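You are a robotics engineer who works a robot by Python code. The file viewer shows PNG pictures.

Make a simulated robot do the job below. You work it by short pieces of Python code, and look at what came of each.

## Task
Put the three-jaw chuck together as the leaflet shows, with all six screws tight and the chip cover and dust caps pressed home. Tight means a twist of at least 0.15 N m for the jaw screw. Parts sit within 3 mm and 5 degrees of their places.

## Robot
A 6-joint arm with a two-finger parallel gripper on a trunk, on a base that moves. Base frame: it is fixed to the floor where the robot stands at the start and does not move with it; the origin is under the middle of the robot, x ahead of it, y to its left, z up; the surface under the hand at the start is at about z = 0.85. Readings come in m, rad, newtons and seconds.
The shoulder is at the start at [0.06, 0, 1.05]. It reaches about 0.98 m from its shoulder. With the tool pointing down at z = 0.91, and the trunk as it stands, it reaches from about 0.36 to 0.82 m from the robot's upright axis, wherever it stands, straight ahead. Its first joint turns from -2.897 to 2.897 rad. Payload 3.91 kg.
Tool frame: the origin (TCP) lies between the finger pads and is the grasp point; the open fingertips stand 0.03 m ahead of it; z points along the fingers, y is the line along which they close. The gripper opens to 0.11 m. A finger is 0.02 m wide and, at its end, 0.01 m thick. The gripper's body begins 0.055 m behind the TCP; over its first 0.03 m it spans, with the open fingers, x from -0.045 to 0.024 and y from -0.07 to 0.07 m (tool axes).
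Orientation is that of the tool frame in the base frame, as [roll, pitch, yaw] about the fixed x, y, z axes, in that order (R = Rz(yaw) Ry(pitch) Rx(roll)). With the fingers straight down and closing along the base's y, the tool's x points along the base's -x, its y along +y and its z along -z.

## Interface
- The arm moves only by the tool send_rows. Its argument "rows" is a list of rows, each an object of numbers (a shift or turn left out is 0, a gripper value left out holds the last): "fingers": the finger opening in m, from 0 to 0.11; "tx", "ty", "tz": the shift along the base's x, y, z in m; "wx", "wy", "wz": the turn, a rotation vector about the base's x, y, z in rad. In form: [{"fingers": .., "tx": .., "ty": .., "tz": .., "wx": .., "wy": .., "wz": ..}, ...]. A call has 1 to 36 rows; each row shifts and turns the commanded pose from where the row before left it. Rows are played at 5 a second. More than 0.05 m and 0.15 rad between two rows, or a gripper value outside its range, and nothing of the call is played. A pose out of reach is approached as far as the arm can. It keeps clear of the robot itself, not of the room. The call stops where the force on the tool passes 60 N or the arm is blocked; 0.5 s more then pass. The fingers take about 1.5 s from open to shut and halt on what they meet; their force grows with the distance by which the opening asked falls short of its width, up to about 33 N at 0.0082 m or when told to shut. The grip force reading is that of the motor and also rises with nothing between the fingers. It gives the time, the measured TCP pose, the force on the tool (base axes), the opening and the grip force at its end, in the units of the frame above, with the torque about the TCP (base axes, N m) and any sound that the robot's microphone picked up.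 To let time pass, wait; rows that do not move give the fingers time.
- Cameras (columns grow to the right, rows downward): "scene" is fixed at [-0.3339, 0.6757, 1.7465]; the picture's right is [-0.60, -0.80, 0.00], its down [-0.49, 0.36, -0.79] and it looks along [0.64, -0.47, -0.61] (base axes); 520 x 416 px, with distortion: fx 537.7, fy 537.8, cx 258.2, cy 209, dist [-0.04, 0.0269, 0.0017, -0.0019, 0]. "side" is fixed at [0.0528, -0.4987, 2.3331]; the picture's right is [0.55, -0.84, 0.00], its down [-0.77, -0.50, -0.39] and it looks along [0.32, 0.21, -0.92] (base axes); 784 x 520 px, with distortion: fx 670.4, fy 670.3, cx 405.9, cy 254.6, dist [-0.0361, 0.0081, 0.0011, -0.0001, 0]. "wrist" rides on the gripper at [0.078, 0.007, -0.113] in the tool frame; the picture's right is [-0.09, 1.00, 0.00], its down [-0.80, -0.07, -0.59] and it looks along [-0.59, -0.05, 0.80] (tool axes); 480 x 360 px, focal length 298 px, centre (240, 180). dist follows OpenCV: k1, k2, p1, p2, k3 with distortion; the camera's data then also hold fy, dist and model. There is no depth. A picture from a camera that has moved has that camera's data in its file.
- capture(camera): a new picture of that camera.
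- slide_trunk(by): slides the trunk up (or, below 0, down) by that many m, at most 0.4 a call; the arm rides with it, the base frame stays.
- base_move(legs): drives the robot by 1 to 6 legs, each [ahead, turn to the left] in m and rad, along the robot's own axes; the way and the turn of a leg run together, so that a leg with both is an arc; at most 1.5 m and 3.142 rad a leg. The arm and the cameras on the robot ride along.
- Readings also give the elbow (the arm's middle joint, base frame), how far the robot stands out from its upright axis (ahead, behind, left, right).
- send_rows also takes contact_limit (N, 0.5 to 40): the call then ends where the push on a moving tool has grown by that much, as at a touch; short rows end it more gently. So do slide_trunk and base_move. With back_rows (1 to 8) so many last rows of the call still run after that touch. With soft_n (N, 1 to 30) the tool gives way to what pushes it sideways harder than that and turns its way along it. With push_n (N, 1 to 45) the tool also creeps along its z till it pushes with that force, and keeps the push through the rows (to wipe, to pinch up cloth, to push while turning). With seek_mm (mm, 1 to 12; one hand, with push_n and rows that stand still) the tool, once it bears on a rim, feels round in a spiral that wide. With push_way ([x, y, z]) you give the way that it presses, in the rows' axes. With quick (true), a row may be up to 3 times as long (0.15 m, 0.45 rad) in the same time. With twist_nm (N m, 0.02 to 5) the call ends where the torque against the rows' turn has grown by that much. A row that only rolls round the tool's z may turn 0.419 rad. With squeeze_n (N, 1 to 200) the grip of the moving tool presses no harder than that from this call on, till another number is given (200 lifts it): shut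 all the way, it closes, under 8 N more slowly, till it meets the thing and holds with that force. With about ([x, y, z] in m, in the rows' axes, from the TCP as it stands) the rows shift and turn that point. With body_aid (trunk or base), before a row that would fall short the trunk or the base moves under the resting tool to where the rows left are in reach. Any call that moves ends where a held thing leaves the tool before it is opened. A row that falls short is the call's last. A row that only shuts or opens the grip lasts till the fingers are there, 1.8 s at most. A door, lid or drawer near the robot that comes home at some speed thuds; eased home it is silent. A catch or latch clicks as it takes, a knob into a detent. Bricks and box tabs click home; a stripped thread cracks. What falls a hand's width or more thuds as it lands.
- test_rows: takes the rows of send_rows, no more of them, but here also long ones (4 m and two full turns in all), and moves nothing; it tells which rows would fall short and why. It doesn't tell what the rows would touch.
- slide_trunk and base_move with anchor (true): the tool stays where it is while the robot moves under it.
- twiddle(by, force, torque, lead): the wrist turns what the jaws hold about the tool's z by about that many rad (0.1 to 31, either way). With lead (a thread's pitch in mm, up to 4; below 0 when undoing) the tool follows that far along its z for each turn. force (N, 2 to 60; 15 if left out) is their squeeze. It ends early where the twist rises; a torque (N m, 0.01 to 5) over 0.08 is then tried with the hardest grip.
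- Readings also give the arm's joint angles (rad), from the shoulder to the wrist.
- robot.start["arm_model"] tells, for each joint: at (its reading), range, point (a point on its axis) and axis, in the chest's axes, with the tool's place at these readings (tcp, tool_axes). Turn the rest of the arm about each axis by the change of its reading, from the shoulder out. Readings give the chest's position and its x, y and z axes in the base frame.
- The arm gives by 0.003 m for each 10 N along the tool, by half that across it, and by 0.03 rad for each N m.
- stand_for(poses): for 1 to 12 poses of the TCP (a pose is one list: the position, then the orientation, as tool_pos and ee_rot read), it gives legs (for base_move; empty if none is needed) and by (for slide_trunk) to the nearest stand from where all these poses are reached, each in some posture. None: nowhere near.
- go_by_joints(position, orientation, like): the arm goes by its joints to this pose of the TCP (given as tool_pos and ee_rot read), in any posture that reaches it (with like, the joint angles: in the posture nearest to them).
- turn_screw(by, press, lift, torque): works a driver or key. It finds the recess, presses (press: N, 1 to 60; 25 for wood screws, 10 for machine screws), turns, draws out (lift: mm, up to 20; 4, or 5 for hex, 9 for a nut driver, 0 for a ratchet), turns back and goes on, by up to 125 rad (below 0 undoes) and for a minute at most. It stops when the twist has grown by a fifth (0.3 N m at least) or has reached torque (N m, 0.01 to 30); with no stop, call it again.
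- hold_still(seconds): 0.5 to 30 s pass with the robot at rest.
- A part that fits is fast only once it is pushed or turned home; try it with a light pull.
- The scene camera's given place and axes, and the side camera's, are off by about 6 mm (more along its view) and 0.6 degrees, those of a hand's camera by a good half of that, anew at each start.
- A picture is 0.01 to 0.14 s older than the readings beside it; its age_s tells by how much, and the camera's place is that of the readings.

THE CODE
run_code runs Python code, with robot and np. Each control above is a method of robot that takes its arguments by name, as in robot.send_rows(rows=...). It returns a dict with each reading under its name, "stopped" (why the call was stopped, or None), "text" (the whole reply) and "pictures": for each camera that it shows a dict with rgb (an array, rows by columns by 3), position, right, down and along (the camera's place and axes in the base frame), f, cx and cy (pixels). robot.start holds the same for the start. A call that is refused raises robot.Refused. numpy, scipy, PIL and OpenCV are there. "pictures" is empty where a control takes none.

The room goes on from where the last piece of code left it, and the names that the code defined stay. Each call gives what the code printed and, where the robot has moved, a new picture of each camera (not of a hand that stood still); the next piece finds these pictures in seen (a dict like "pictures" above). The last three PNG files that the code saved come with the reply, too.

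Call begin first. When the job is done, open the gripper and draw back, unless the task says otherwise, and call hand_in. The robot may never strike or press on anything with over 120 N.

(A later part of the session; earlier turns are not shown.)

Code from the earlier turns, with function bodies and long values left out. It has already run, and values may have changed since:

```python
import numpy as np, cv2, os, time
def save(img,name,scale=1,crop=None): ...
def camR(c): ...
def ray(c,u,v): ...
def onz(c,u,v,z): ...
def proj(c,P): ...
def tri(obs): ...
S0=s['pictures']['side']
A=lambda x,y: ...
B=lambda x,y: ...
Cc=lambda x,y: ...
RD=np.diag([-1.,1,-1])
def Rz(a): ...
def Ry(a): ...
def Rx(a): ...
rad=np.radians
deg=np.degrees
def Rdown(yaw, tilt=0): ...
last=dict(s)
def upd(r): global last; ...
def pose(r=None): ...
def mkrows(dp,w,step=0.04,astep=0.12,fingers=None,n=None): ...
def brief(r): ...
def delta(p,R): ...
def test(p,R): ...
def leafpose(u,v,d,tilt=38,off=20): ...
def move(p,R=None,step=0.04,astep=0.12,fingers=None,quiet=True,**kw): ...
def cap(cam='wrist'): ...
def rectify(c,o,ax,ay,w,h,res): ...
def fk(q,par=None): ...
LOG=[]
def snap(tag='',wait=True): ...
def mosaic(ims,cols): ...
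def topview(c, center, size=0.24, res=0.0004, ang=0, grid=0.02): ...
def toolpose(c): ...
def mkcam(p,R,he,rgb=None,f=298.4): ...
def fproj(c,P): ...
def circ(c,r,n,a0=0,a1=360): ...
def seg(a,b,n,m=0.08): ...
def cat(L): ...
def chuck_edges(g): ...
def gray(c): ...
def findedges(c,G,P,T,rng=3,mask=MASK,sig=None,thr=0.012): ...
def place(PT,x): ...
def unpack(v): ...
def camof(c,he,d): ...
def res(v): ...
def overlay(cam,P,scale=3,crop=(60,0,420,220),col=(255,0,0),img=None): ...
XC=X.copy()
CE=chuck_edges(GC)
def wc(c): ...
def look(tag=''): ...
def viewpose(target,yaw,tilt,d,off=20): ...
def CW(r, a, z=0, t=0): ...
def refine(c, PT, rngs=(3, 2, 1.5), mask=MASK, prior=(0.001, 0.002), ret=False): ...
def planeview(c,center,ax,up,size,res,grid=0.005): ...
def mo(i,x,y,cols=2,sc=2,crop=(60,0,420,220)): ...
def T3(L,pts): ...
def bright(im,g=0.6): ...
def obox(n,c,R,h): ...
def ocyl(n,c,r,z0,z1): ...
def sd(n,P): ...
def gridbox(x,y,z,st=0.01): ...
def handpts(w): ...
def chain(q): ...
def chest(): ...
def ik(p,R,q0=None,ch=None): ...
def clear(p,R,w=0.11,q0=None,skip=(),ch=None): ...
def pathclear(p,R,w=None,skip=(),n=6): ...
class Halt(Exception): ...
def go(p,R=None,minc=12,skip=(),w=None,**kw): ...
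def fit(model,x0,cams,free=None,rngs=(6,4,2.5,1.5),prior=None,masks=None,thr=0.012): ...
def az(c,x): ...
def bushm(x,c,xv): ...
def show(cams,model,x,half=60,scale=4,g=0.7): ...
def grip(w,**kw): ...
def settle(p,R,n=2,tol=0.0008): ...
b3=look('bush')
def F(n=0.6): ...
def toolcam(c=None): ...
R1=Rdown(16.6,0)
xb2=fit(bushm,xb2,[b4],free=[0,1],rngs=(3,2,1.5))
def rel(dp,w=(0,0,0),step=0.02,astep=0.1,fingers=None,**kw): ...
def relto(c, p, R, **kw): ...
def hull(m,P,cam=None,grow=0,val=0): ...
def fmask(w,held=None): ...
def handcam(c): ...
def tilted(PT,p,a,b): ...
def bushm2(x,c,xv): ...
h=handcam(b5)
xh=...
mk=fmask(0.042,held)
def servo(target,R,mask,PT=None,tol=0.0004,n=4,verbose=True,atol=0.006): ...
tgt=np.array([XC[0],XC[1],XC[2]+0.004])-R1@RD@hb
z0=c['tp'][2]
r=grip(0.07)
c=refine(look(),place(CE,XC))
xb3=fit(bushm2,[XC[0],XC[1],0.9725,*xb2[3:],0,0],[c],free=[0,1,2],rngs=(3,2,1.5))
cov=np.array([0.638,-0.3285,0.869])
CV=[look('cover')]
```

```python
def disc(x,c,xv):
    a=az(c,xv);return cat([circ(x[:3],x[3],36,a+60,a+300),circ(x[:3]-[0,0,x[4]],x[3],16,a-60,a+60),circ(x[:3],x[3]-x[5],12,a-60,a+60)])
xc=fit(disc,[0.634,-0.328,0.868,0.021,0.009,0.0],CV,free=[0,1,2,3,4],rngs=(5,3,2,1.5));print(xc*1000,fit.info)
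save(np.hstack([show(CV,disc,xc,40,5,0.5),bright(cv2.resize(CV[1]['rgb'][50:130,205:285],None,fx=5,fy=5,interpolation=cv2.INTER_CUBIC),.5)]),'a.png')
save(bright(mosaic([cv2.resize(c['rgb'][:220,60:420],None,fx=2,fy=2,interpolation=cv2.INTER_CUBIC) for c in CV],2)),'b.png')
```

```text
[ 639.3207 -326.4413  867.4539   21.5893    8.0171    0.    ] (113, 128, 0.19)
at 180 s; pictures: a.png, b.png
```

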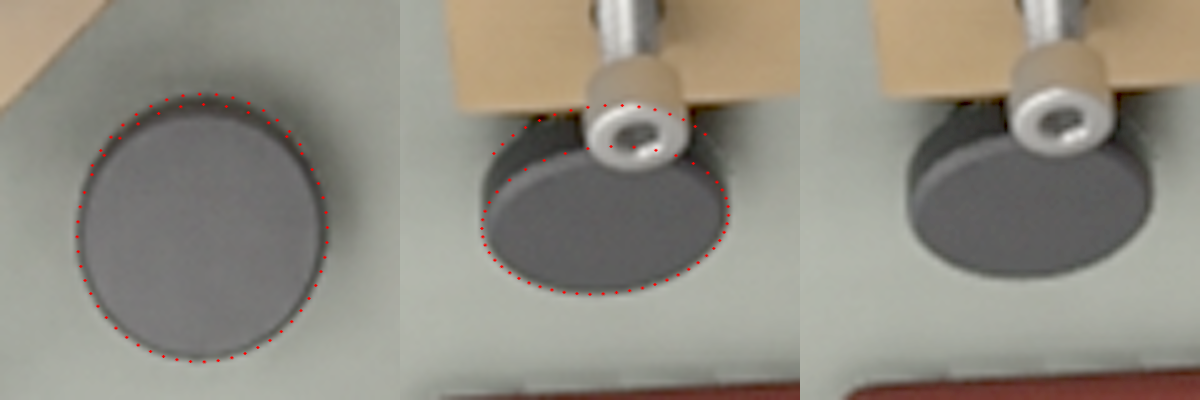

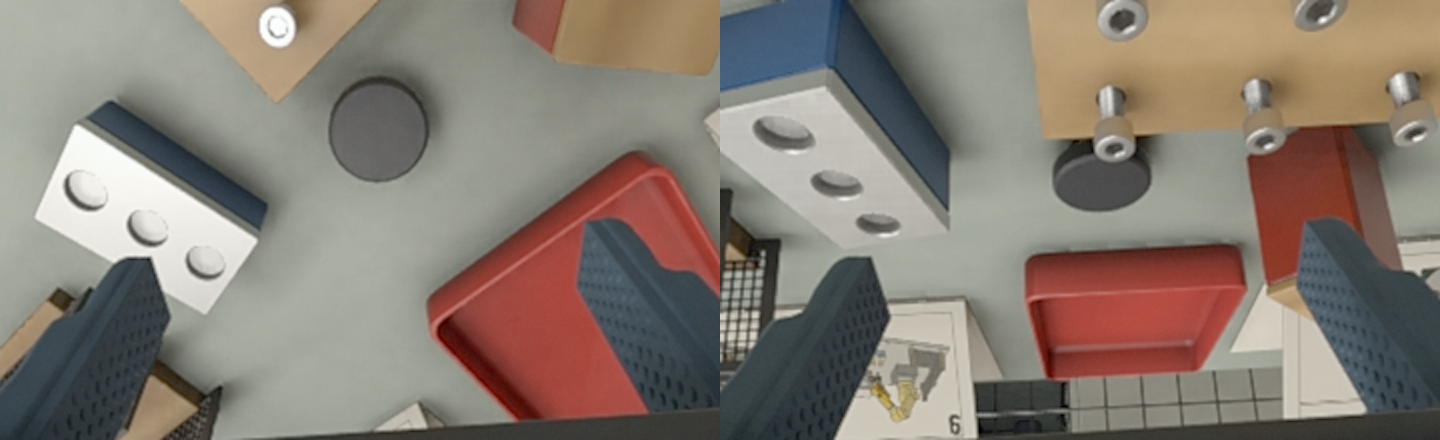

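```python
print('red corner',*T3(CV,[(0,556,60),(1,1268,285)]))
print('screw',*T3(CV,[(0,277,26),(1,1114,147)]))
print('block corner',*T3(CV,[(0,277,101),(1,1042,139)]))
print('blue',*T3(CV,[(0,258,241),(1,948,228)]),*T3(CV,[(0,76,125),(1,828,88)]))
R2=wc([c for c in LOG if c['tag']=='right2'][0])
def inv3(x,y): return (479-((x+.5)/3-.5),359-(130+(y+.5)/3-.5))
P,e=tri([(CV[0],*mo(0,556,60)),(R2,*inv3(190,362))]);print(P,e)
print([onz(R2,*inv3(x,y),P[2]) for x,y in [(190,362),(192,512),(0,568),(0,403)]])
print([onz(S0,*A(x,y),P[2]) for x,y in [(1045,712),(1107,680),(1147,745),(1085,782)]])
```

```text
red corner [ 0.6291 -0.2586  0.9157] [0.7 0.7]
screw [ 0.5835 -0.3416  0.8933] [0. 0.]
block corner [ 0.6089 -0.3592  0.8729] [0.8 0.8]
blue [ 0.6534 -0.3913  0.8888] [0.4 0.4] [ 0.5802 -0.4303  0.8903] [0.3 0.3]
[ 0.6306 -0.2593  0.912 ] [0.0007812073232996584, 0.0007812073232996809]
[array([ 0.6307, -0.2601,  0.912 ]), array([ 0.5944, -0.2392,  0.912 ]), array([ 0.6176, -0.197 ,  0.912 ]), array([ 0.6579, -0.2165,  0.912 ])]
[array([ 0.6215, -0.1958,  0.912 ]), array([ 0.6587, -0.2151,  0.912 ]), array([ 0.6361, -0.2564,  0.912 ]), array([ 0.5968, -0.2387,  0.912 ])]
at 180 s; pictures: none, as the robot has not moved
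```

```python
obox('redbox',[0.626,-0.227,0.883],Rz(rad(-31)),[0.0225,0.025,0.034])
obox('screws',np.array([0.6089,-0.3592,0.872])+Rz(rad(16.6))@[-0.045,0.075,0],Rz(rad(16.6)),[0.045,0.075,0.023])
obox('bluebox',np.array([0.617,-0.411,0.87])+Rz(rad(28))@[0,-0.021,0],Rz(rad(28)),[0.043,0.022,0.021])
R1=Rdown(16.6,0)
go([xc[0],xc[1],1.0],R1,astep=0.1)
go([xc[0],xc[1],0.935],R1,fingers=0.062,step=0.02,w=0.09);grip(0.062)
c=look('cover');xc2=fit(disc,xc,[c],free=[0,1],rngs=(4,3,2,1.5),masks=[fmask(0.062)]);print(xc2*1000,fit.info)
print(clear([xc2[0],xc2[1],0.8895],R1,0.062))
r=relto(c,[xc2[0],xc2[1],0.8895],R1,step=0.01,contact_limit=5);brief(r)
r=grip(0,squeeze_n=25);brief(r)
rel([0,0,0.06],step=0.015);print(F())
c=look('cover held');h=handcam(c)
xh=fit(disc,[0,0,-0.022,*xc[3:]],[h],free=[0,1,2],rngs=(4,3,2,1.5),masks=[fmask(0.042)],prior=np.array([.003,.001,.002,1,1,1]));print(xh*1000,fit.info)
save(show([h],disc,xh,55,4,0.5),'a.png')
```

```text
Traceback (most recent call last):
  File "code34", line 7, in <module>
    go([xc[0],xc[1],0.935],R1,fingers=0.062,step=0.02,w=0.09);grip(0.062)
    ~~^^^^^^^^^^^^^^^^^^^^^^^^^^^^^^^^^^^^^^^^^^^^^^^^^^^^^^^
  File "code21", line 10, in go
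    if worst[0]<minc or e>0.002 or l<0.02: raise Halt(f'not clear {worst} {e} {l} to {p}')
                                           ^^^^^^^^^^^^^^^^^^^^^^^^^^^^^^^^^^^^^^^^^^^^^^^
Halt: not clear (11, 'redbox', 'finger') 0 0.83 to [np.float64(0.6393206548772513), np.float64(-0.3264412538314279), 0.935]
at 182 s; pictures: scene, wrist, side
```

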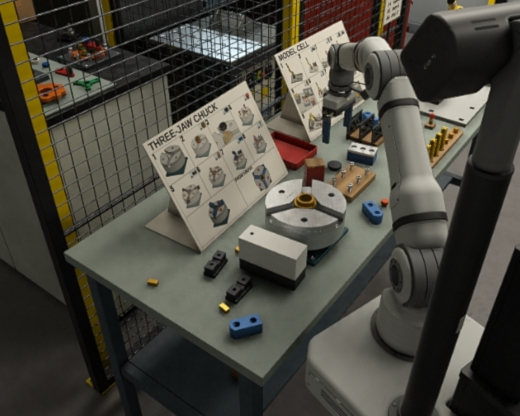

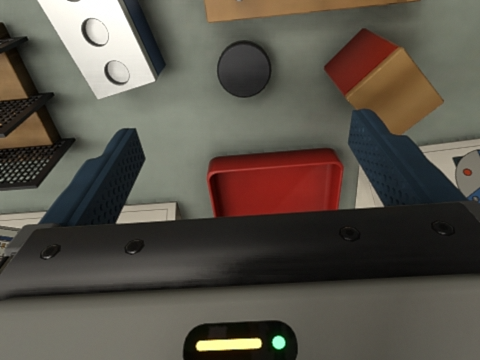

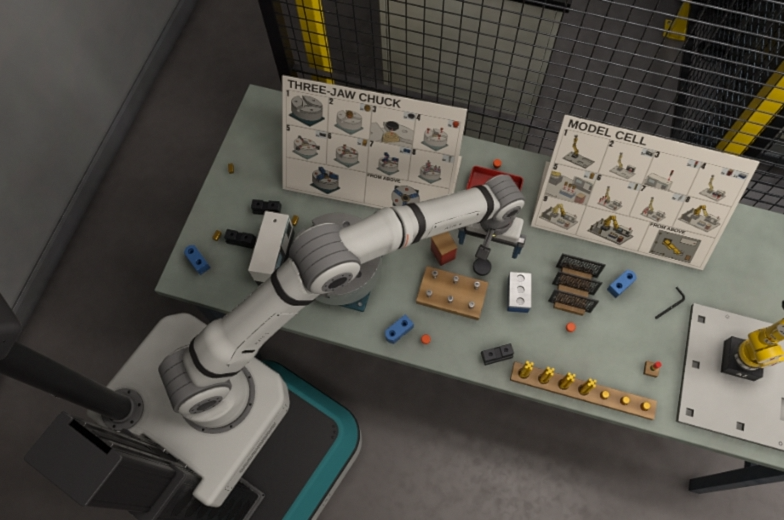

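```python
grip(0.06)
go([xc[0],xc[1],0.935],R1,step=0.02)
c=look('cover');xc2=fit(disc,xc,[c],free=[0,1],rngs=(4,3,2,1.5),masks=[fmask(0.06)]);print(xc2*1000,fit.info)
o=clear([xc2[0],xc2[1],0.8895],R1,0.06);print(o);assert o[0][0][0]>5
r=relto(c,[xc2[0],xc2[1],0.8895],R1,step=0.01,contact_limit=5);brief(r)
r=grip(0,squeeze_n=25);brief(r)
rel([0,0,0.06],step=0.015);print(F())
c=look('cover held');h=handcam(c)
xh=fit(disc,[0,0,-0.022,*xc[3:]],[h],free=[0,1,2],rngs=(4,3,2,1.5),masks=[fmask(0.042)],prior=np.array([.003,.001,.002,1,1,1]));print(xh*1000,fit.info)
save(show([h],disc,xh,55,4,0.5),'a.png')
```

```text
[ 640.1658 -326.2924  867.4539   21.5893    8.0171    0.    ] (54, 64, 0.15)
([(9, 'table', 'finger'), (15, 'bluebox', 'finger'), (16, 'redbox', 'finger')], array([ 0.51,  0.9 ,  0.  ,  1.26,  0.  ,  0.98, -0.8 ]), 0.0, 1.03)
t 186.8 p [ 0.6399 -0.3255  0.8893] rot [ 3.141  0.    -2.852] F [0.2, -0.9, 0.7] T [0.01, -0.02, 0.01] w 0.0603 g 0.1 stop: None
t 188.0 p [ 0.6402 -0.3253  0.8896] rot [ 3.141 -0.001 -2.852] F [0.6, -0.4, 0.4] T [0.02, -0.01, -0.01] w 0.0424 g 23.1 stop: None
(array([-0.5, -0.9, -0.4]), array([ 0.  , -0.01, -0.02]))
[ -0.5246  -0.3027 -22.0613  21.5893   8.0171   0.    ] (45, 64, 0.11)
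at 190 s; pictures: scene, wrist, side, a.png
```

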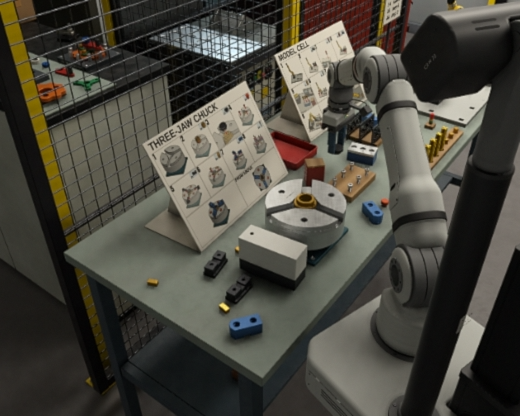

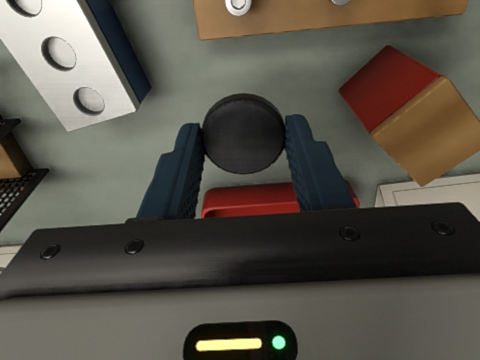

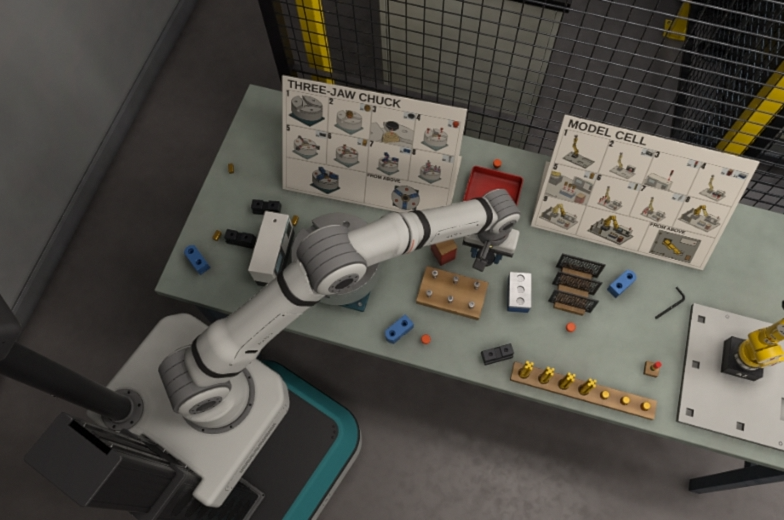

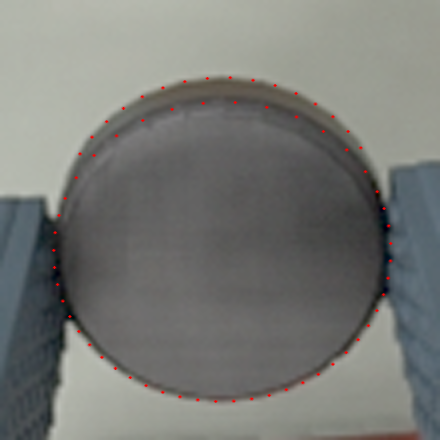

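```python
held=np.vstack([circ(xh[:3]-[0,0,z],0.022,20)[0] for z in (0,0.01)])@RD
mk=fmask(0.042,held)
go([0.63,-0.31,1.05],R1,step=0.03)
go([XC[0],XC[1],1.045],R1,step=0.035)
tgt=np.array([XC[0],XC[1],1.017])-R1@RD@[xh[0],xh[1],0]
c=servo(tgt,R1,mk)
r=rel([0,0,-0.016],step=0.001,contact_limit=6);brief(r)
print(F());c=refine(look(),place(CE,XC),mask=mk);print((c['tp']-tgt)*1000)
```

```text
servo [ -1.09   1.63 -27.66] [-0.16  0.48  0.1 ] corr [-0.8  0.7  0.4] 174 0.23
 servo [-0.85 -0.22 -0.03] [ 0.27 -0.15  0.04] corr [-0.3 -0.1 -0.6] 166 0.29
 servo [ 0.9   0.   -0.03] [-0.42 -0.14 -0.36] corr [0.2 0.5 0.2] 152 0.28
 servo [-0.19 -1.28 -0.05] [ 0.35 -0.06  0.07] corr [-0.6  0.5 -0.6] 163 0.29
 servo [-0.12  0.38 -0.92] [-0.1   0.24  0.09] corr [ 0.2  0.2 -0.3] 158 0.26
  STOP: stopped in row 12: the force on the tool changed by as much as was ask
t 201.8 p [ 0.4538 -0.0458  1.0088] rot [ 3.139  0.003 -2.851] F [0.8, 0.7, 1.1] T [-0.01, 0.01, -0.03] w 0.0424 g 22.5 stop: stopped in row 12: the force on the tool changed by as much as was asked; the commanded pose now lies on the row's line, as far along as the tool got
(array([ 0.3,  0.1, -0.8]), array([ 0.  ,  0.01, -0.05]))
[ 0.0804 -0.4118 -7.3253]
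at 203 s; pictures: scene, wrist, side
```

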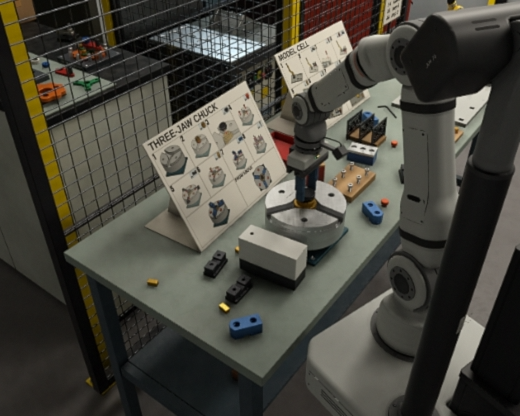

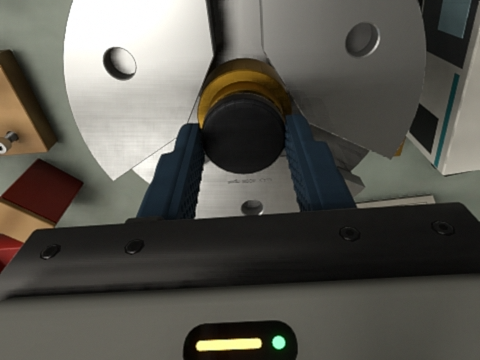

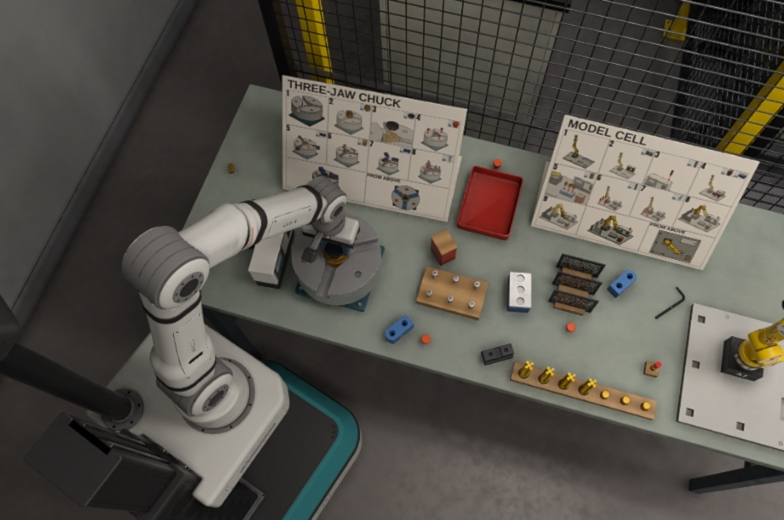

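```python
def extra(r):
    known=('t:','tool_pos','ee_rot','contact_force','wrist_torque','gripper_width','grasp_force','joint angles','elbow','joints allow','trunk travel','robot x','stands out','chest')
    return [l for l in r['text'].split('\n') if l and not l.startswith(known)]
grip(0.06);rel([0,0,0.02],step=0.01);grip(0.004)
c=refine(look(),place(CE,XC),mask=fmask(0.004,held))
x1=fit(disc,[XC[0],XC[1],0.9875,*xc[3:]],[c],free=[2],rngs=(3,2,1.5),masks=[fmask(0.004)]);print('top',x1[2],fit.info)
r=relto(c,[XC[0],XC[1],1.0215],R1,step=0.004)
r=rel([0,0,-0.008],step=0.001,contact_limit=3);brief(r)
def press(fmax=35,step=0.001,n=18):
    for i in range(n):
        r=rel([0,0,-step]);e=extra(r);f=np.array(r['contact_force']);print('  ',r['tool_pos'][2],f,e if e else '')
        if f[2]>fmax or r['stopped']: break
press(35,0.0015)
```

```text
top 0.9849889936646004 (35, 64, 0.37)
t 210.6 p [ 0.4527 -0.046   1.0129] rot [ 3.138 -0.003 -2.851] F [0.1, 0.9, 0.1] T [-0.03, 0.01, 0.01] w 0.004 g 0.1 stop: None
   1.011 [0.  0.  0.3] 
   1.0105 [0.3 0.1 4.9] 
   1.0105 [-1.6  0.2  7.5] 
   1.0105 [-1.5 -0.3 11. ] ['heard: snap']
   1.0105 [-4.2 -2.3 16. ] 
   1.0105 [-3.1 -1.8 15.9] 
   1.0105 [-0.5  0.6 21.1] 
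   1.0105 [-1.2  0.4 23.2] 
   1.0105 [-2.2 -0.2 28.6] 
   1.0117 [-4.1 -2.1 33.6] 
   1.0117 [-3.7 -2.4 35.6]
at 215 s; pictures: scene, wrist, side
```

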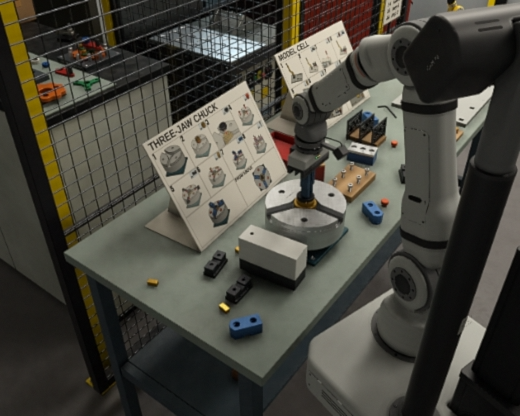

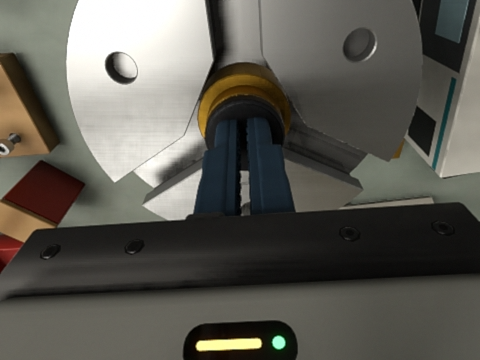

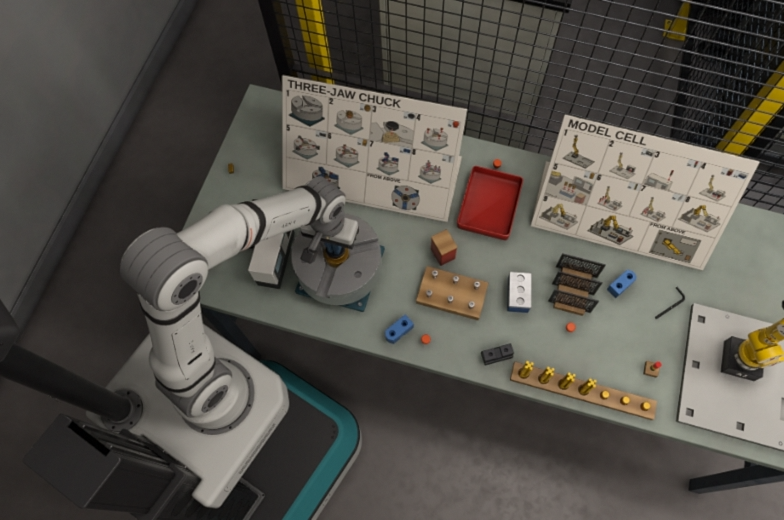

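```python
rel([0,0,0.02],step=0.005);rel([0,0,0.04],fingers=0.06)
ocyl('cover',XC,0.028,0.95,0.982)
def boxedges(p,ang,L,W,H,c,n=(12,7,4),bottom=True):
    # p: centre of the top face
    M=Rz(ang);cl=M.T@(c['position']-p);out=[]
    for sg in (1,-1):
        out.append(seg([-L/2,sg*W/2,0],[L/2,sg*W/2,0],n[0],.12));out.append(seg([sg*L/2,-W/2,0],[sg*L/2,W/2,0],n[1],.15))
    return out,M,cl
def boxm(x,c,xv):
    p=x[:3];L,W,H=x[4:7];out,M,_=boxedges(p,x[3],L,W,H,c);cl=Rz(xv[3]).T@(c['position']-xv[:3])
    for sg in (1,-1):
        if sg*cl[1]-xv[5]/2>0.12*cl[2]: out.append(seg([-L/2,sg*W/2,-H],[L/2,sg*W/2,-H],10,.12))
        if sg*cl[0]-xv[4]/2>0.12*cl[2]: out.append(seg([sg*L/2,-W/2,-H],[sg*L/2,W/2,-H],6,.15))
    P,T=cat(out);return P@M.T+p,T@M.T
k3=onz(b3,301,155,0.862);print(k3,onz(b3,296,146,0.862),onz(b3,311,167,0.862))
go([0.47,0.15,1.06],Rdown(30,0))
KV=[]
for yaw in (30,110):
    go([k3[0],k3[1],0.98],Rdown(yaw,0));go([k3[0],k3[1],0.93],Rdown(yaw,0),step=0.02);KV.append(look('key3'))
save(np.hstack([topview(c,[k3[0],k3[1],0.862],0.05,0.0001,0,0.005) for c in KV]),'a.png')
```

```text
[0.5212 0.3449 0.862 ] [0.5118 0.3403 0.862 ] [0.5346 0.3543 0.862 ]
at 226 s; pictures: scene, wrist, side, a.png
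```

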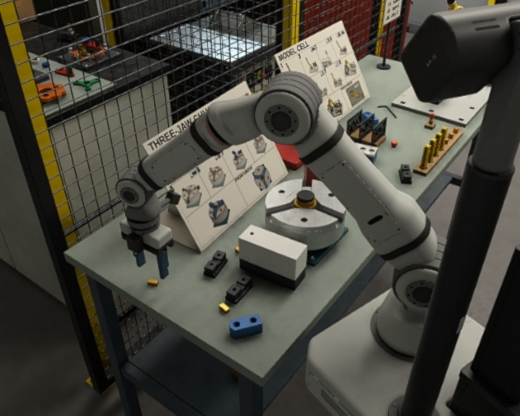

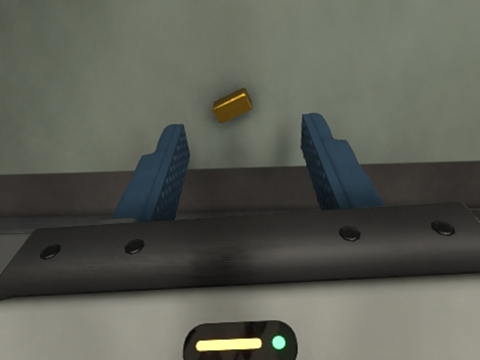

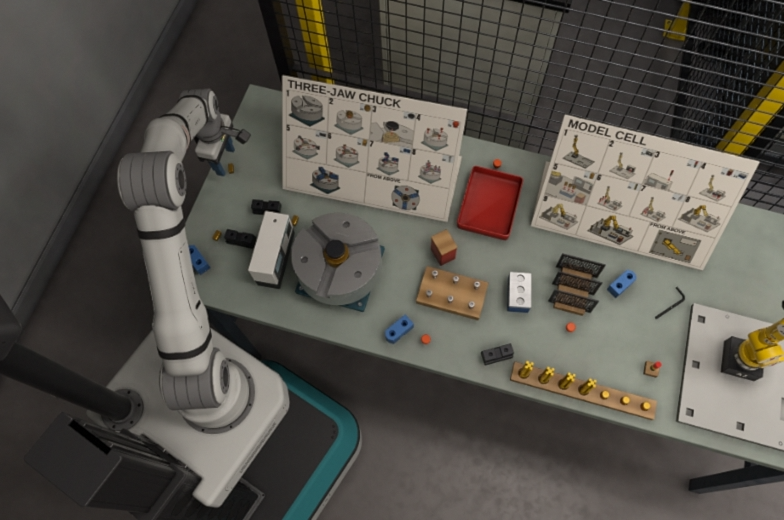

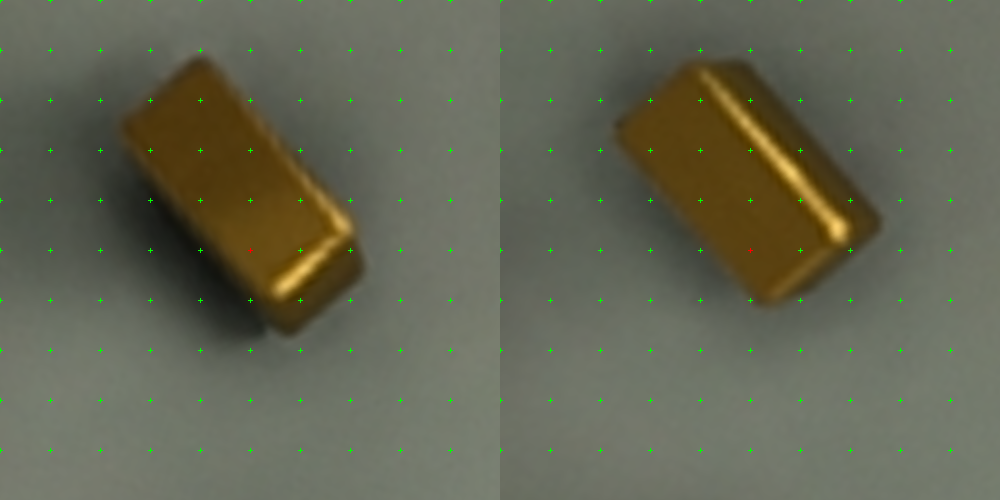

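```python
xk=fit(boxm,[0.5284,0.3466,0.862,rad(41),0.023,0.011,0.012],KV,rngs=(3,2,1.5),masks=[fmask(.06)]*2,prior=np.array([.003,.003,.001,.1,.002,.002,.002]));print(xk*1000,deg(xk[3]),fit.info)
yaw=deg(xk[3])-90;Rk=Rdown(yaw)
go([xk[0],xk[1],0.95],Rdown(40));go([xk[0],xk[1],0.925],Rk,fingers=0.04);grip(0.04)
c=look('key3');xk2=fit(boxm,xk,[c],free=[0,1,3],rngs=(3,2,1.5),masks=[fmask(.04)]);print(xk2*1000,deg(xk2[3]),fit.info)
r=relto(c,[xk2[0],xk2[1],0.884],Rdown(deg(xk2[3])-90),step=0.01,contact_limit=5)
r=grip(0,squeeze_n=20);brief(r)
rel([0,0,0.05])
Rk=Rdown(16.6)
go([0.445,0.285,0.94],Rk);go([0.445,0.285,0.89],Rk,step=0.015,minc=5)
r=rel([0,0,-0.009],step=0.001,contact_limit=3);brief(r)
grip(0.04);rel([0,0,0.05]);c=look('key3')
xk3=fit(boxm,[0.445,0.285,xk[2],rad(106.6),*xk[4:]],[c],free=[0,1,3],rngs=(3,2,1.5),masks=[fmask(.04)]);print(xk3*1000,deg(xk3[3]),fit.info)
```

```text
[527.8982 346.7447 861.7813 719.3034  23.7278  11.4703  10.4225] 41.213046425389805 (98, 98, 0.1)
[527.664  346.1625 861.7813 712.366   23.7278  11.4703  10.4225] 40.81556324002301 (45, 48, 0.23)
t 235.8 p [0.5286 0.346  0.8829] rot [ 3.135 -0.002  2.285] F [0.0, -0.3, -0.1] T [0.05, 0.04, 0.02] w 0.023 g 17.8 stop: None
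  STOP: stopped in row 9: the force on the tool changed by as much as was aske
t 243.0 p [0.4439 0.2843 0.8827] rot [ 3.14   0.004 -2.855] F [-0.2, 1.2, 0.9] T [0.01, 0.04, 0.0] w 0.023 g 17.8 stop: stopped in row 9: the force on the tool changed by as much as was asked; the commanded pose now lies on the row's line, as far along as the tool got
[ 443.7207  283.8133  861.7813 1866.072    23.7278   11.4703   10.4225] 106.91804863278008 (44, 48, 0.2)
at 245 s; pictures: scene, wrist, side
```

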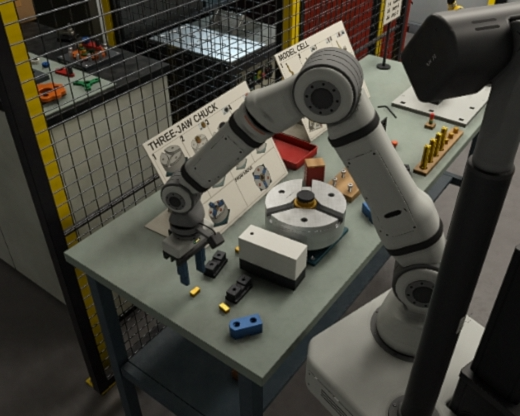

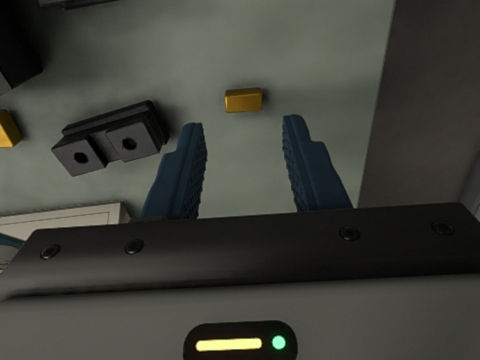

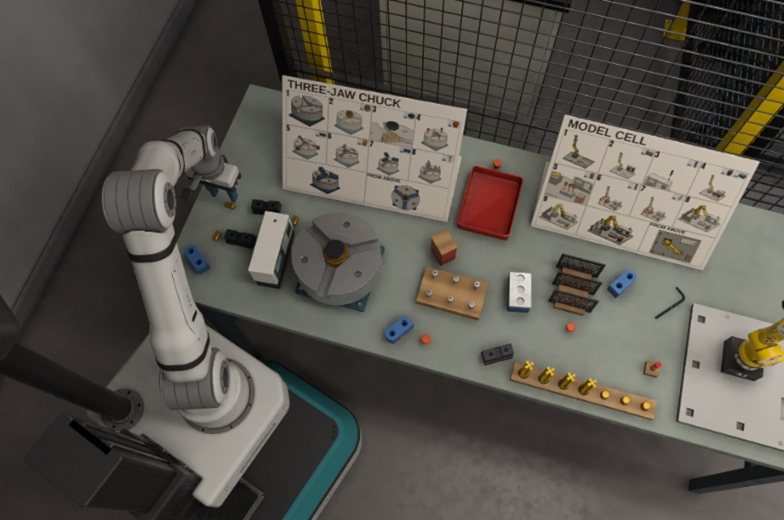

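```python
go([0.45,0.25,1.1],Rdown(16,0))
go([0.48,-0.1,1.2],Rdown(-12,0),fingers=0.11)
go([0.35,-0.36,1.2],Rdown(-45,0))
go([0.1,-0.48,1.2],Rdown(-120,0))
f1=look('floor')
go([0.1,-0.48,1.2],Rdown(-170,15))
f2=look('floor')
go([0.1,-0.48,1.1],Rdown(-80,0));go([0.1,-0.48,1.0],Rdown(10,0))
f3=look('floor')
save(bright(mosaic([c['rgb'][:230] for c in (f1,f2,f3)],3)),'a.png')
```

```text
at 264 s; pictures: scene, wrist, side, a.png
```

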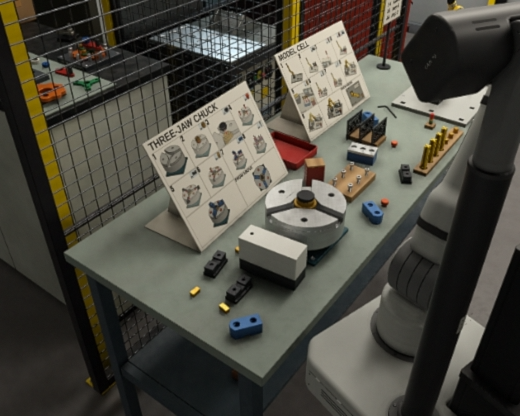

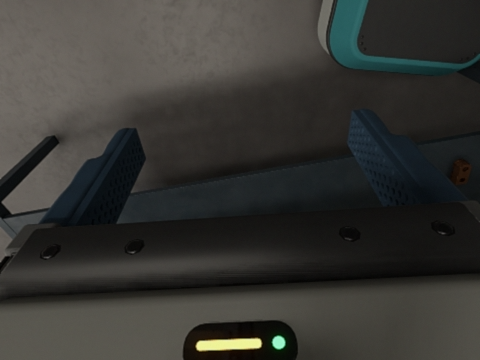

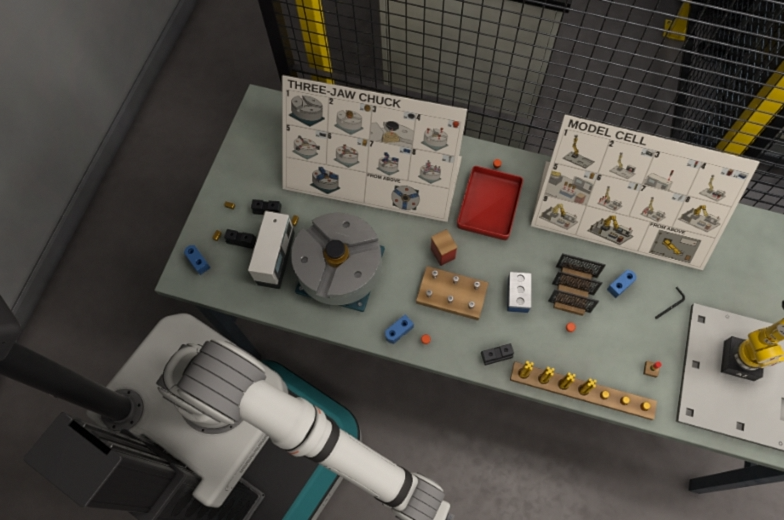

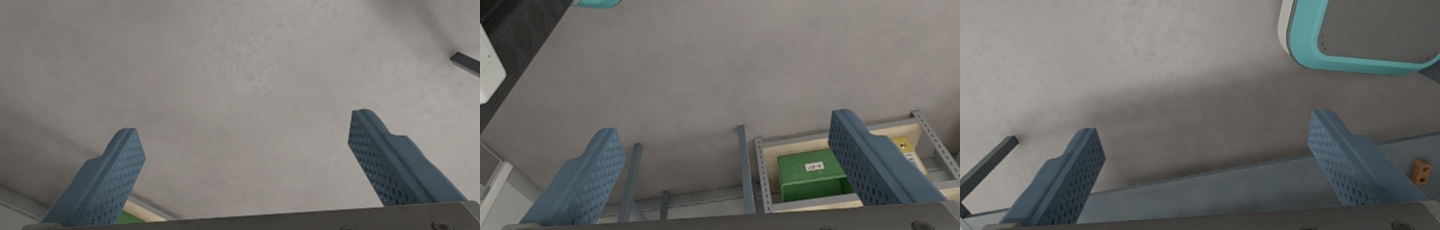

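```python
print(onz(f3,55,138,0),onz(f2,261,127,0),onz(f2,157,145,0),onz(f2,436,112,0))
go([0.1,-0.48,1.25],Rdown(-60,0));go([0.33,-0.3,1.27],Rdown(-40,0));go([0.42,0,1.28],Rdown(0,0))
r=upd(robot.base_move(legs=[[-0.12,0],[0,rad(-75.9)],[0.455,0],[0,rad(92.5)]]));brief(r);print(r['robot x, y, heading'],extra(r))
```

```text
[ 0.6791 -1.2138  0.    ] [-0.9135 -0.7118  0.    ] [-1.0918 -0.1088  0.    ] [-0.747  -1.6586  0.    ]
t 282.4 p [ 0.3974 -0.3331  1.2821] rot [ 3.138 -0.007 -2.854] F [-0.1, 0.1, 0.4] T [0.0, 0.04, -0.01] w 0.1096 g 0.1 stop: None
[-0.0082, -0.4577, 0.288] []
at 282 s; pictures: scene, wrist, side
```

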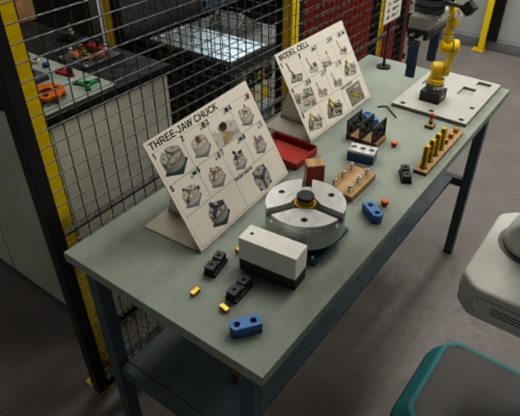

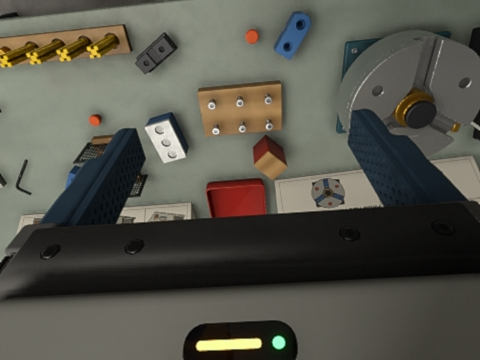

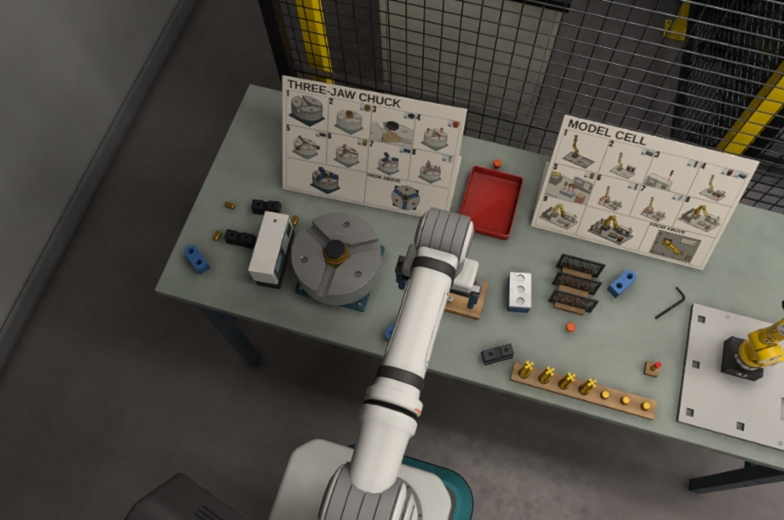

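```python
r=upd(robot.base_move(legs=[[0.135,0]]));brief(r);print(r['robot x, y, heading'],extra(r),r['chest position'])
R1=Rdown(16.6)
go([XC[0],XC[1]-0.05,1.15],R1)
go([XC[0],XC[1],1.07],R1)
COVH=np.vstack([circ(XC[:3]+[0,0,z],0.028,16)[0] for z in (0,0.021)])
def cmask(c,w,held=None,world=()):
    m=fmask(w,held)
    for P in world: hull(m,P,c,3)
    return m
for yaw in (16.6,76.6,136.6):
    go([XC[0],XC[1],1.07],Rdown(yaw))
    c=look();c=refine(c,place(CE,XC),rngs=(5,3,2,1.5),mask=cmask(c,0.11,world=[COVH]),prior=(.003,.004));print(c['d']*1000,c['n'],c['rms'])
```

```text
t 284.3 p [ 0.5272 -0.2911  1.2826] rot [ 3.138 -0.007 -2.854] F [-0.9, 0.8, 0.2] T [0.02, -0.01, 0.0] w 0.1096 g 0.1 stop: None
[0.1225, -0.4049, 0.288] [] [0.1234, -0.4102, 1.0494]
[-0.2606  0.4348 -0.081  -1.8857 -2.1841 -2.5455] 220 0.1985203910828787
[-0.4675  0.1546  0.2055 -0.5938 -1.9931 -2.6788] 202 0.25900646124995574
[-0.8558 -0.0818  0.2865 -3.0185 -1.511  -0.2657] 231 0.23999139018456944
at 293 s; pictures: scene, wrist, side
```

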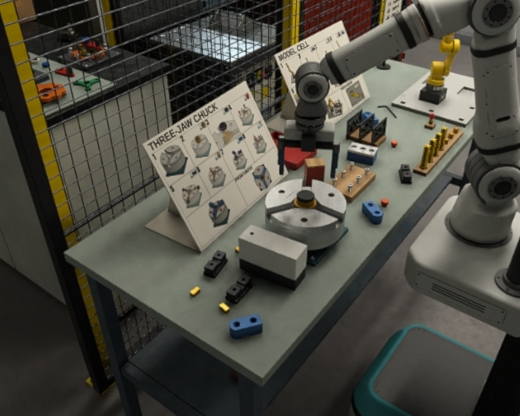

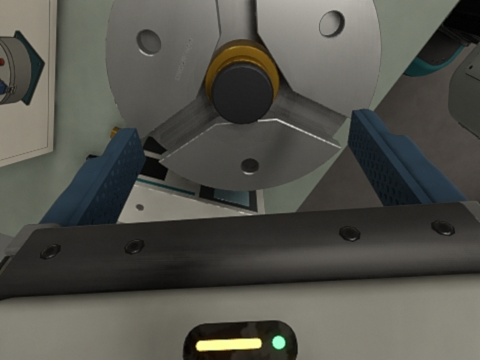

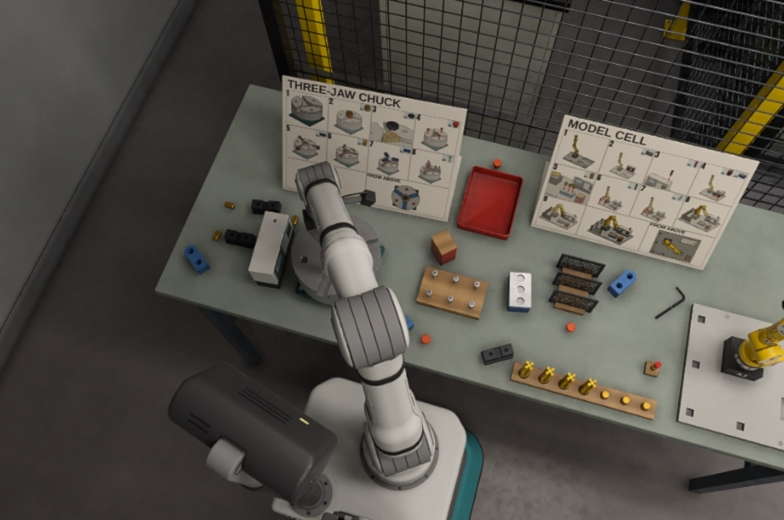

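```python
go([0.5,-0.22,1.07],Rdown(30))
cp,cR=chest()
items=dict(cap1=(0.417,-0.312),jaw2=(0.408,-0.246),mj3=(0.483,-0.462),cap2=(0.907,-0.214),cap3=(0.627,-0.571),key3=(0.444,0.284),mjB=(0.487,0.2),hex=(0.79,-0.745),jaw3=(0.789,-0.622),front=CW(0.165,180)[:2])
for dz in (0,-0.1,-0.15,-0.2):
    print(dz,{k:clear([*v,0.885],Rdown(16.6),0.04,q0=[0,.5,0,1.5,0,1,0],ch=(cp+[0,0,dz],cR))[2:] for k,v in items.items()})
print(test([0.417,-0.312,0.885],Rdown(16.6)));print(test([0.417,-0.312,0.885],Rdown(106.6)))
```

```text
0 {'cap1': (0.0, -0.11), 'jaw2': (0.0, -0.05), 'mj3': (0.0, 0.06), 'cap2': (0.0, 0.67), 'cap3': (0.0, 0.57), 'key3': (0.0, 0.84), 'mjB': (0.0, 1.03), 'hex': (0.0, 0.92), 'jaw3': (0.0, 1.07), 'front': (0.0, 0.08)}
-0.1 {'cap1': (0.0, -0.02), 'jaw2': (0.0, 0.03), 'mj3': (0.0, 0.14), 'cap2': (0.0, 0.53), 'cap3': (0.0, 0.63), 'key3': (0.0, 0.66), 'mjB': (0.0, 0.84), 'hex': (0.0, 0.74), 'jaw3': (0.0, 0.89), 'front': (0.0, 0.16)}
-0.15 {'cap1': (0.0, 0.06), 'jaw2': (0.0, 0.11), 'mj3': (0.0, 0.2), 'cap2': (0.0, 0.31), 'cap3': (0.0, 0.69), 'key3': (0.0, 0.54), 'mjB': (0.0, 0.74), 'hex': (0.0, 0.63), 'jaw3': (0.0, 0.78), 'front': (0.0, 0.23)}
-0.2 {'cap1': (0.0, 0.15), 'jaw2': (0.0, 0.2), 'mj3': (0.0, 0.29), 'cap2': (0.0097, 0.16), 'cap3': (0.0, 0.76), 'key3': (0.0, 0.38), 'mjB': (0.0, 0.62), 'hex': (0.0, 0.5), 'jaw3': (0.0, 0.66), 'front': (0.0, 0.31)}
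would fall short: row 8, 9, 10 (row 8: joint 3 at its end (1 is at the shoulder); short by 0.017 m and 0.017 rad; the last pose is in reach with the trunk moved by -0.15 m; with body_aid the robot looks for a place from which the rows are in reach)
would fall short: row 8, 9, 10 (row 8: joint 3 at its end (1 is at the shoulder); short by 0.018 m and 0.105 rad; the last pose is in reach with the trunk moved by -0.15 m; with body_aid the robot looks for a place from which the rows are in reach)
at 297 s; pictures: scene, wrist, side
```

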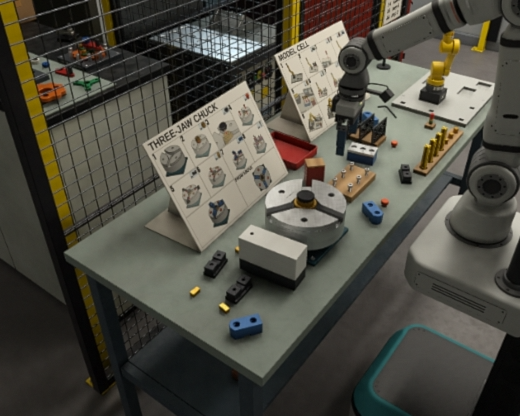

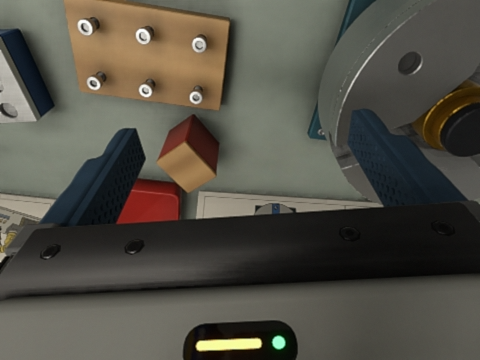

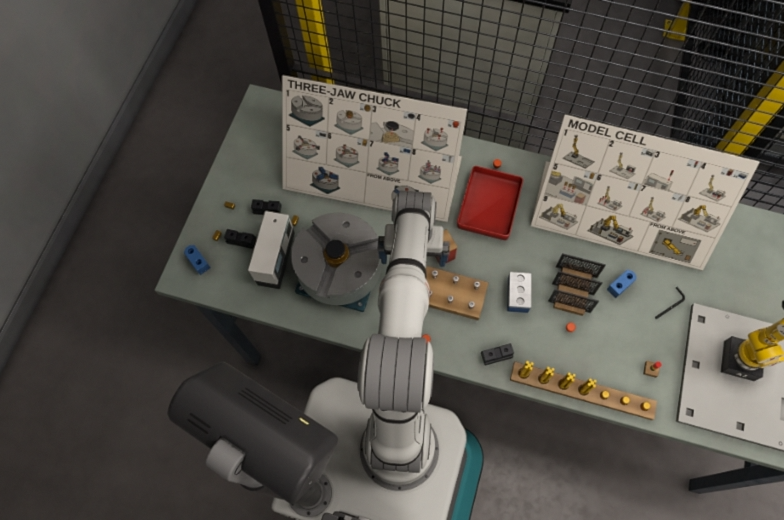

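```python
c3=np.array([0.627,-0.571,0.866])
go([0.6,-0.5,1.05],Rdown(16.6),fingers=0.04)
DV=[]
for yaw,tilt,d in [(16.6,0,0.2),(35,35,0.19)]:
    p,R=viewpose(c3,yaw,tilt,d);print(clear(p,R,0.04))
    go([p[0],p[1],1.0],R,astep=0.1);go(p,R,step=0.02);DV.append(look('cap'));go([p[0],p[1],1.0],R)
def crop(c,P,half=30,sc=8,g=0.7):
    m=np.round(fproj(c,np.atleast_2d(P))[0]).astype(int);x0=int(np.clip(m[0]-half,0,480-2*half));y0=int(np.clip(m[1]-half,0,360-2*half));print('crop',x0,y0)
    return bright(cv2.resize(c['rgb'][y0:y0+2*half,x0:x0+2*half],None,fx=sc,fy=sc,interpolation=cv2.INTER_CUBIC),g)
save(np.hstack([crop(c,c3) for c in DV]),'a.png')
```

```text
([(12, 'fences', 'finger'), (60, 'table', 'finger'), (65, 'fences', 'hand')], array([ 0.67,  0.46,  0.  ,  1.94,  0.  ,  0.74, -0.67]), 0.0, 0.62)
Traceback (most recent call last):
  File "code44", line 7, in <module>
    go([p[0],p[1],1.0],R,astep=0.1);go(p,R,step=0.02);DV.append(look('cap'));go([p[0],p[1],1.0],R)
                                                                             ~~^^^^^^^^^^^^^^^^^^^
  File "code21", line 10, in go
    if worst[0]<minc or e>0.002 or l<0.02: raise Halt(f'not clear {worst} {e} {l} to {p}')
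                                           ^^^^^^^^^^^^^^^^^^^^^^^^^^^^^^^^^^^^^^^^^^^^^^^
Halt: not clear (11, 'fences', 'finger') 0 0.63 to [np.float64(0.634559592737651), np.float64(-0.573753590575921), 1.0]
at 302 s; pictures: scene, wrist, side
```

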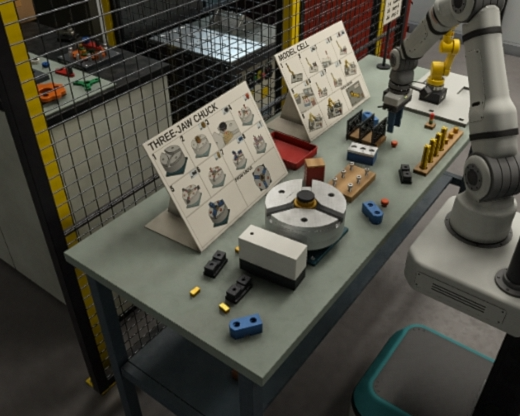

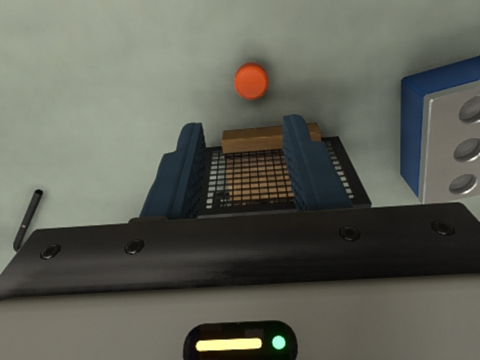

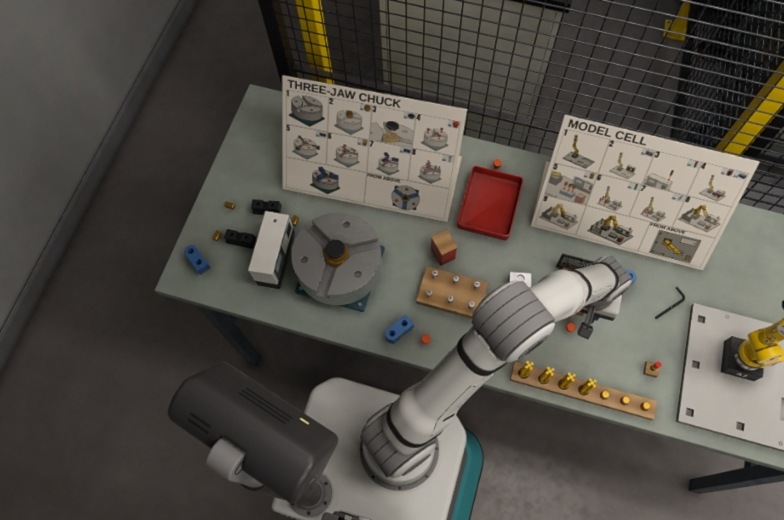

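```python
def go(p,R=None,minc=10,skip=(),w=None,**kw):
    ww=w if w is not None else max(kw.get('fingers') or 0,last['gripper_width'])
    worst,e,l=pathclear(p,R,ww,skip)
    now=clear(*pose(),ww,skip=skip)[0][0][0]
    if (worst[0]<minc and worst[0]<now) or e>0.002 or l<0.015: raise Halt(f'not clear {worst} {e} {l} to {p}')
    r=move(p,R,**kw)
    if r['stopped'] and 'contact_limit' not in kw: raise Halt('stopped '+r['text'])
    if 'contact_limit' not in kw and np.linalg.norm(pose()[0]-p)>0.006: raise Halt('short '+r['text'])
    return r
P,e=tri([(DV[0],371,206),(S0,*B(378,760))]);print(P,e)
P2,e=tri([(DV[0],341,136),(S0,*B(356,802))]);print(P2,e)
print([onz(S0,*B(x,y),P[2]) for x,y in [(378,760),(553,803),(411,616),(581,658)]],onz(DV[0],222,131,0.85),onz(DV[0],318,123,0.85))
```

```text
[ 0.658  -0.4968  0.9264] [0.0010712998179676352, 0.0010712998179677245]
[ 0.6533 -0.4984  0.8598] [0.0042195749385432494, 0.004219574938543472]
[array([ 0.6591, -0.4972,  0.9264]), array([ 0.6901, -0.5909,  0.9264]), array([ 0.7465, -0.4715,  0.9264]), array([ 0.7767, -0.5648,  0.9264])] [ 0.6664 -0.5833  0.85  ] [ 0.6463 -0.515   0.85  ]
at 302 s; pictures: none, as the robot has not moved
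```

```python
obox('fences',[0.718,-0.531,0.89],Rz(rad(17.5)),[0.05,0.052,0.04]);obox('fencebase',[0.712,-0.533,0.857],Rz(rad(17.5)),[0.062,0.038,0.008])
go(pose()[0]+[0,0,0.06])
p,R=viewpose(c3,50,38,0.19);print(clear(p,R,0.04))
go([p[0],p[1],1.0],R,astep=0.1);go(p,R,step=0.02);DV.append(look('cap'));go([p[0],p[1],1.0],R)
def crop(c,P,half=30,sc=8,g=0.7):
    m=np.round(fproj(c,np.atleast_2d(P))[0]).astype(int);x0=int(np.clip(m[0]-half,0,480-2*half));y0=int(np.clip(m[1]-half,0,360-2*half));print('crop',x0,y0)
    return bright(cv2.resize(c['rgb'][y0:y0+2*half,x0:x0+2*half],None,fx=sc,fy=sc,interpolation=cv2.INTER_CUBIC),g)
c3=onz(DV[0],251.5,81,0.867)
xd=fit(disc,[*c3,0.0105,0.009,0.0],DV,free=[0,1,2,3,4],rngs=(4,3,2,1.5));print(xd*1000,fit.info)
save(np.hstack([show(DV,disc,xd,30,7),crop(DV[1],c3,30,7)]),'a.png')
```

```text
([(-10, 'posts', 'hand'), (26, 'posts', 'arm'), (33, 'posts', 'finger')], array([ 1.  ,  0.52,  0.  ,  2.06,  0.96,  0.85, -2.35]), 0.0, 0.51)
Traceback (most recent call last):
  File "code46", line 5, in <module>
    go([p[0],p[1],1.0],R,astep=0.1);go(p,R,step=0.02);DV.append(look('cap'));go([p[0],p[1],1.0],R)
                                    ~~^^^^^^^^^^^^^^^
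  File "code45", line 6, in go
    if (worst[0]<minc and worst[0]<now) or e>0.002 or l<0.015: raise Halt(f'not clear {worst} {e} {l} to {p}')
                                                               ^^^^^^^^^^^^^^^^^^^^^^^^^^^^^^^^^^^^^^^^^^^^^^^
Halt: not clear (-10, 'posts', 'hand') 0 0.51 to [ 0.61   -0.5988  0.9233]
at 305 s; pictures: scene, wrist, side
```

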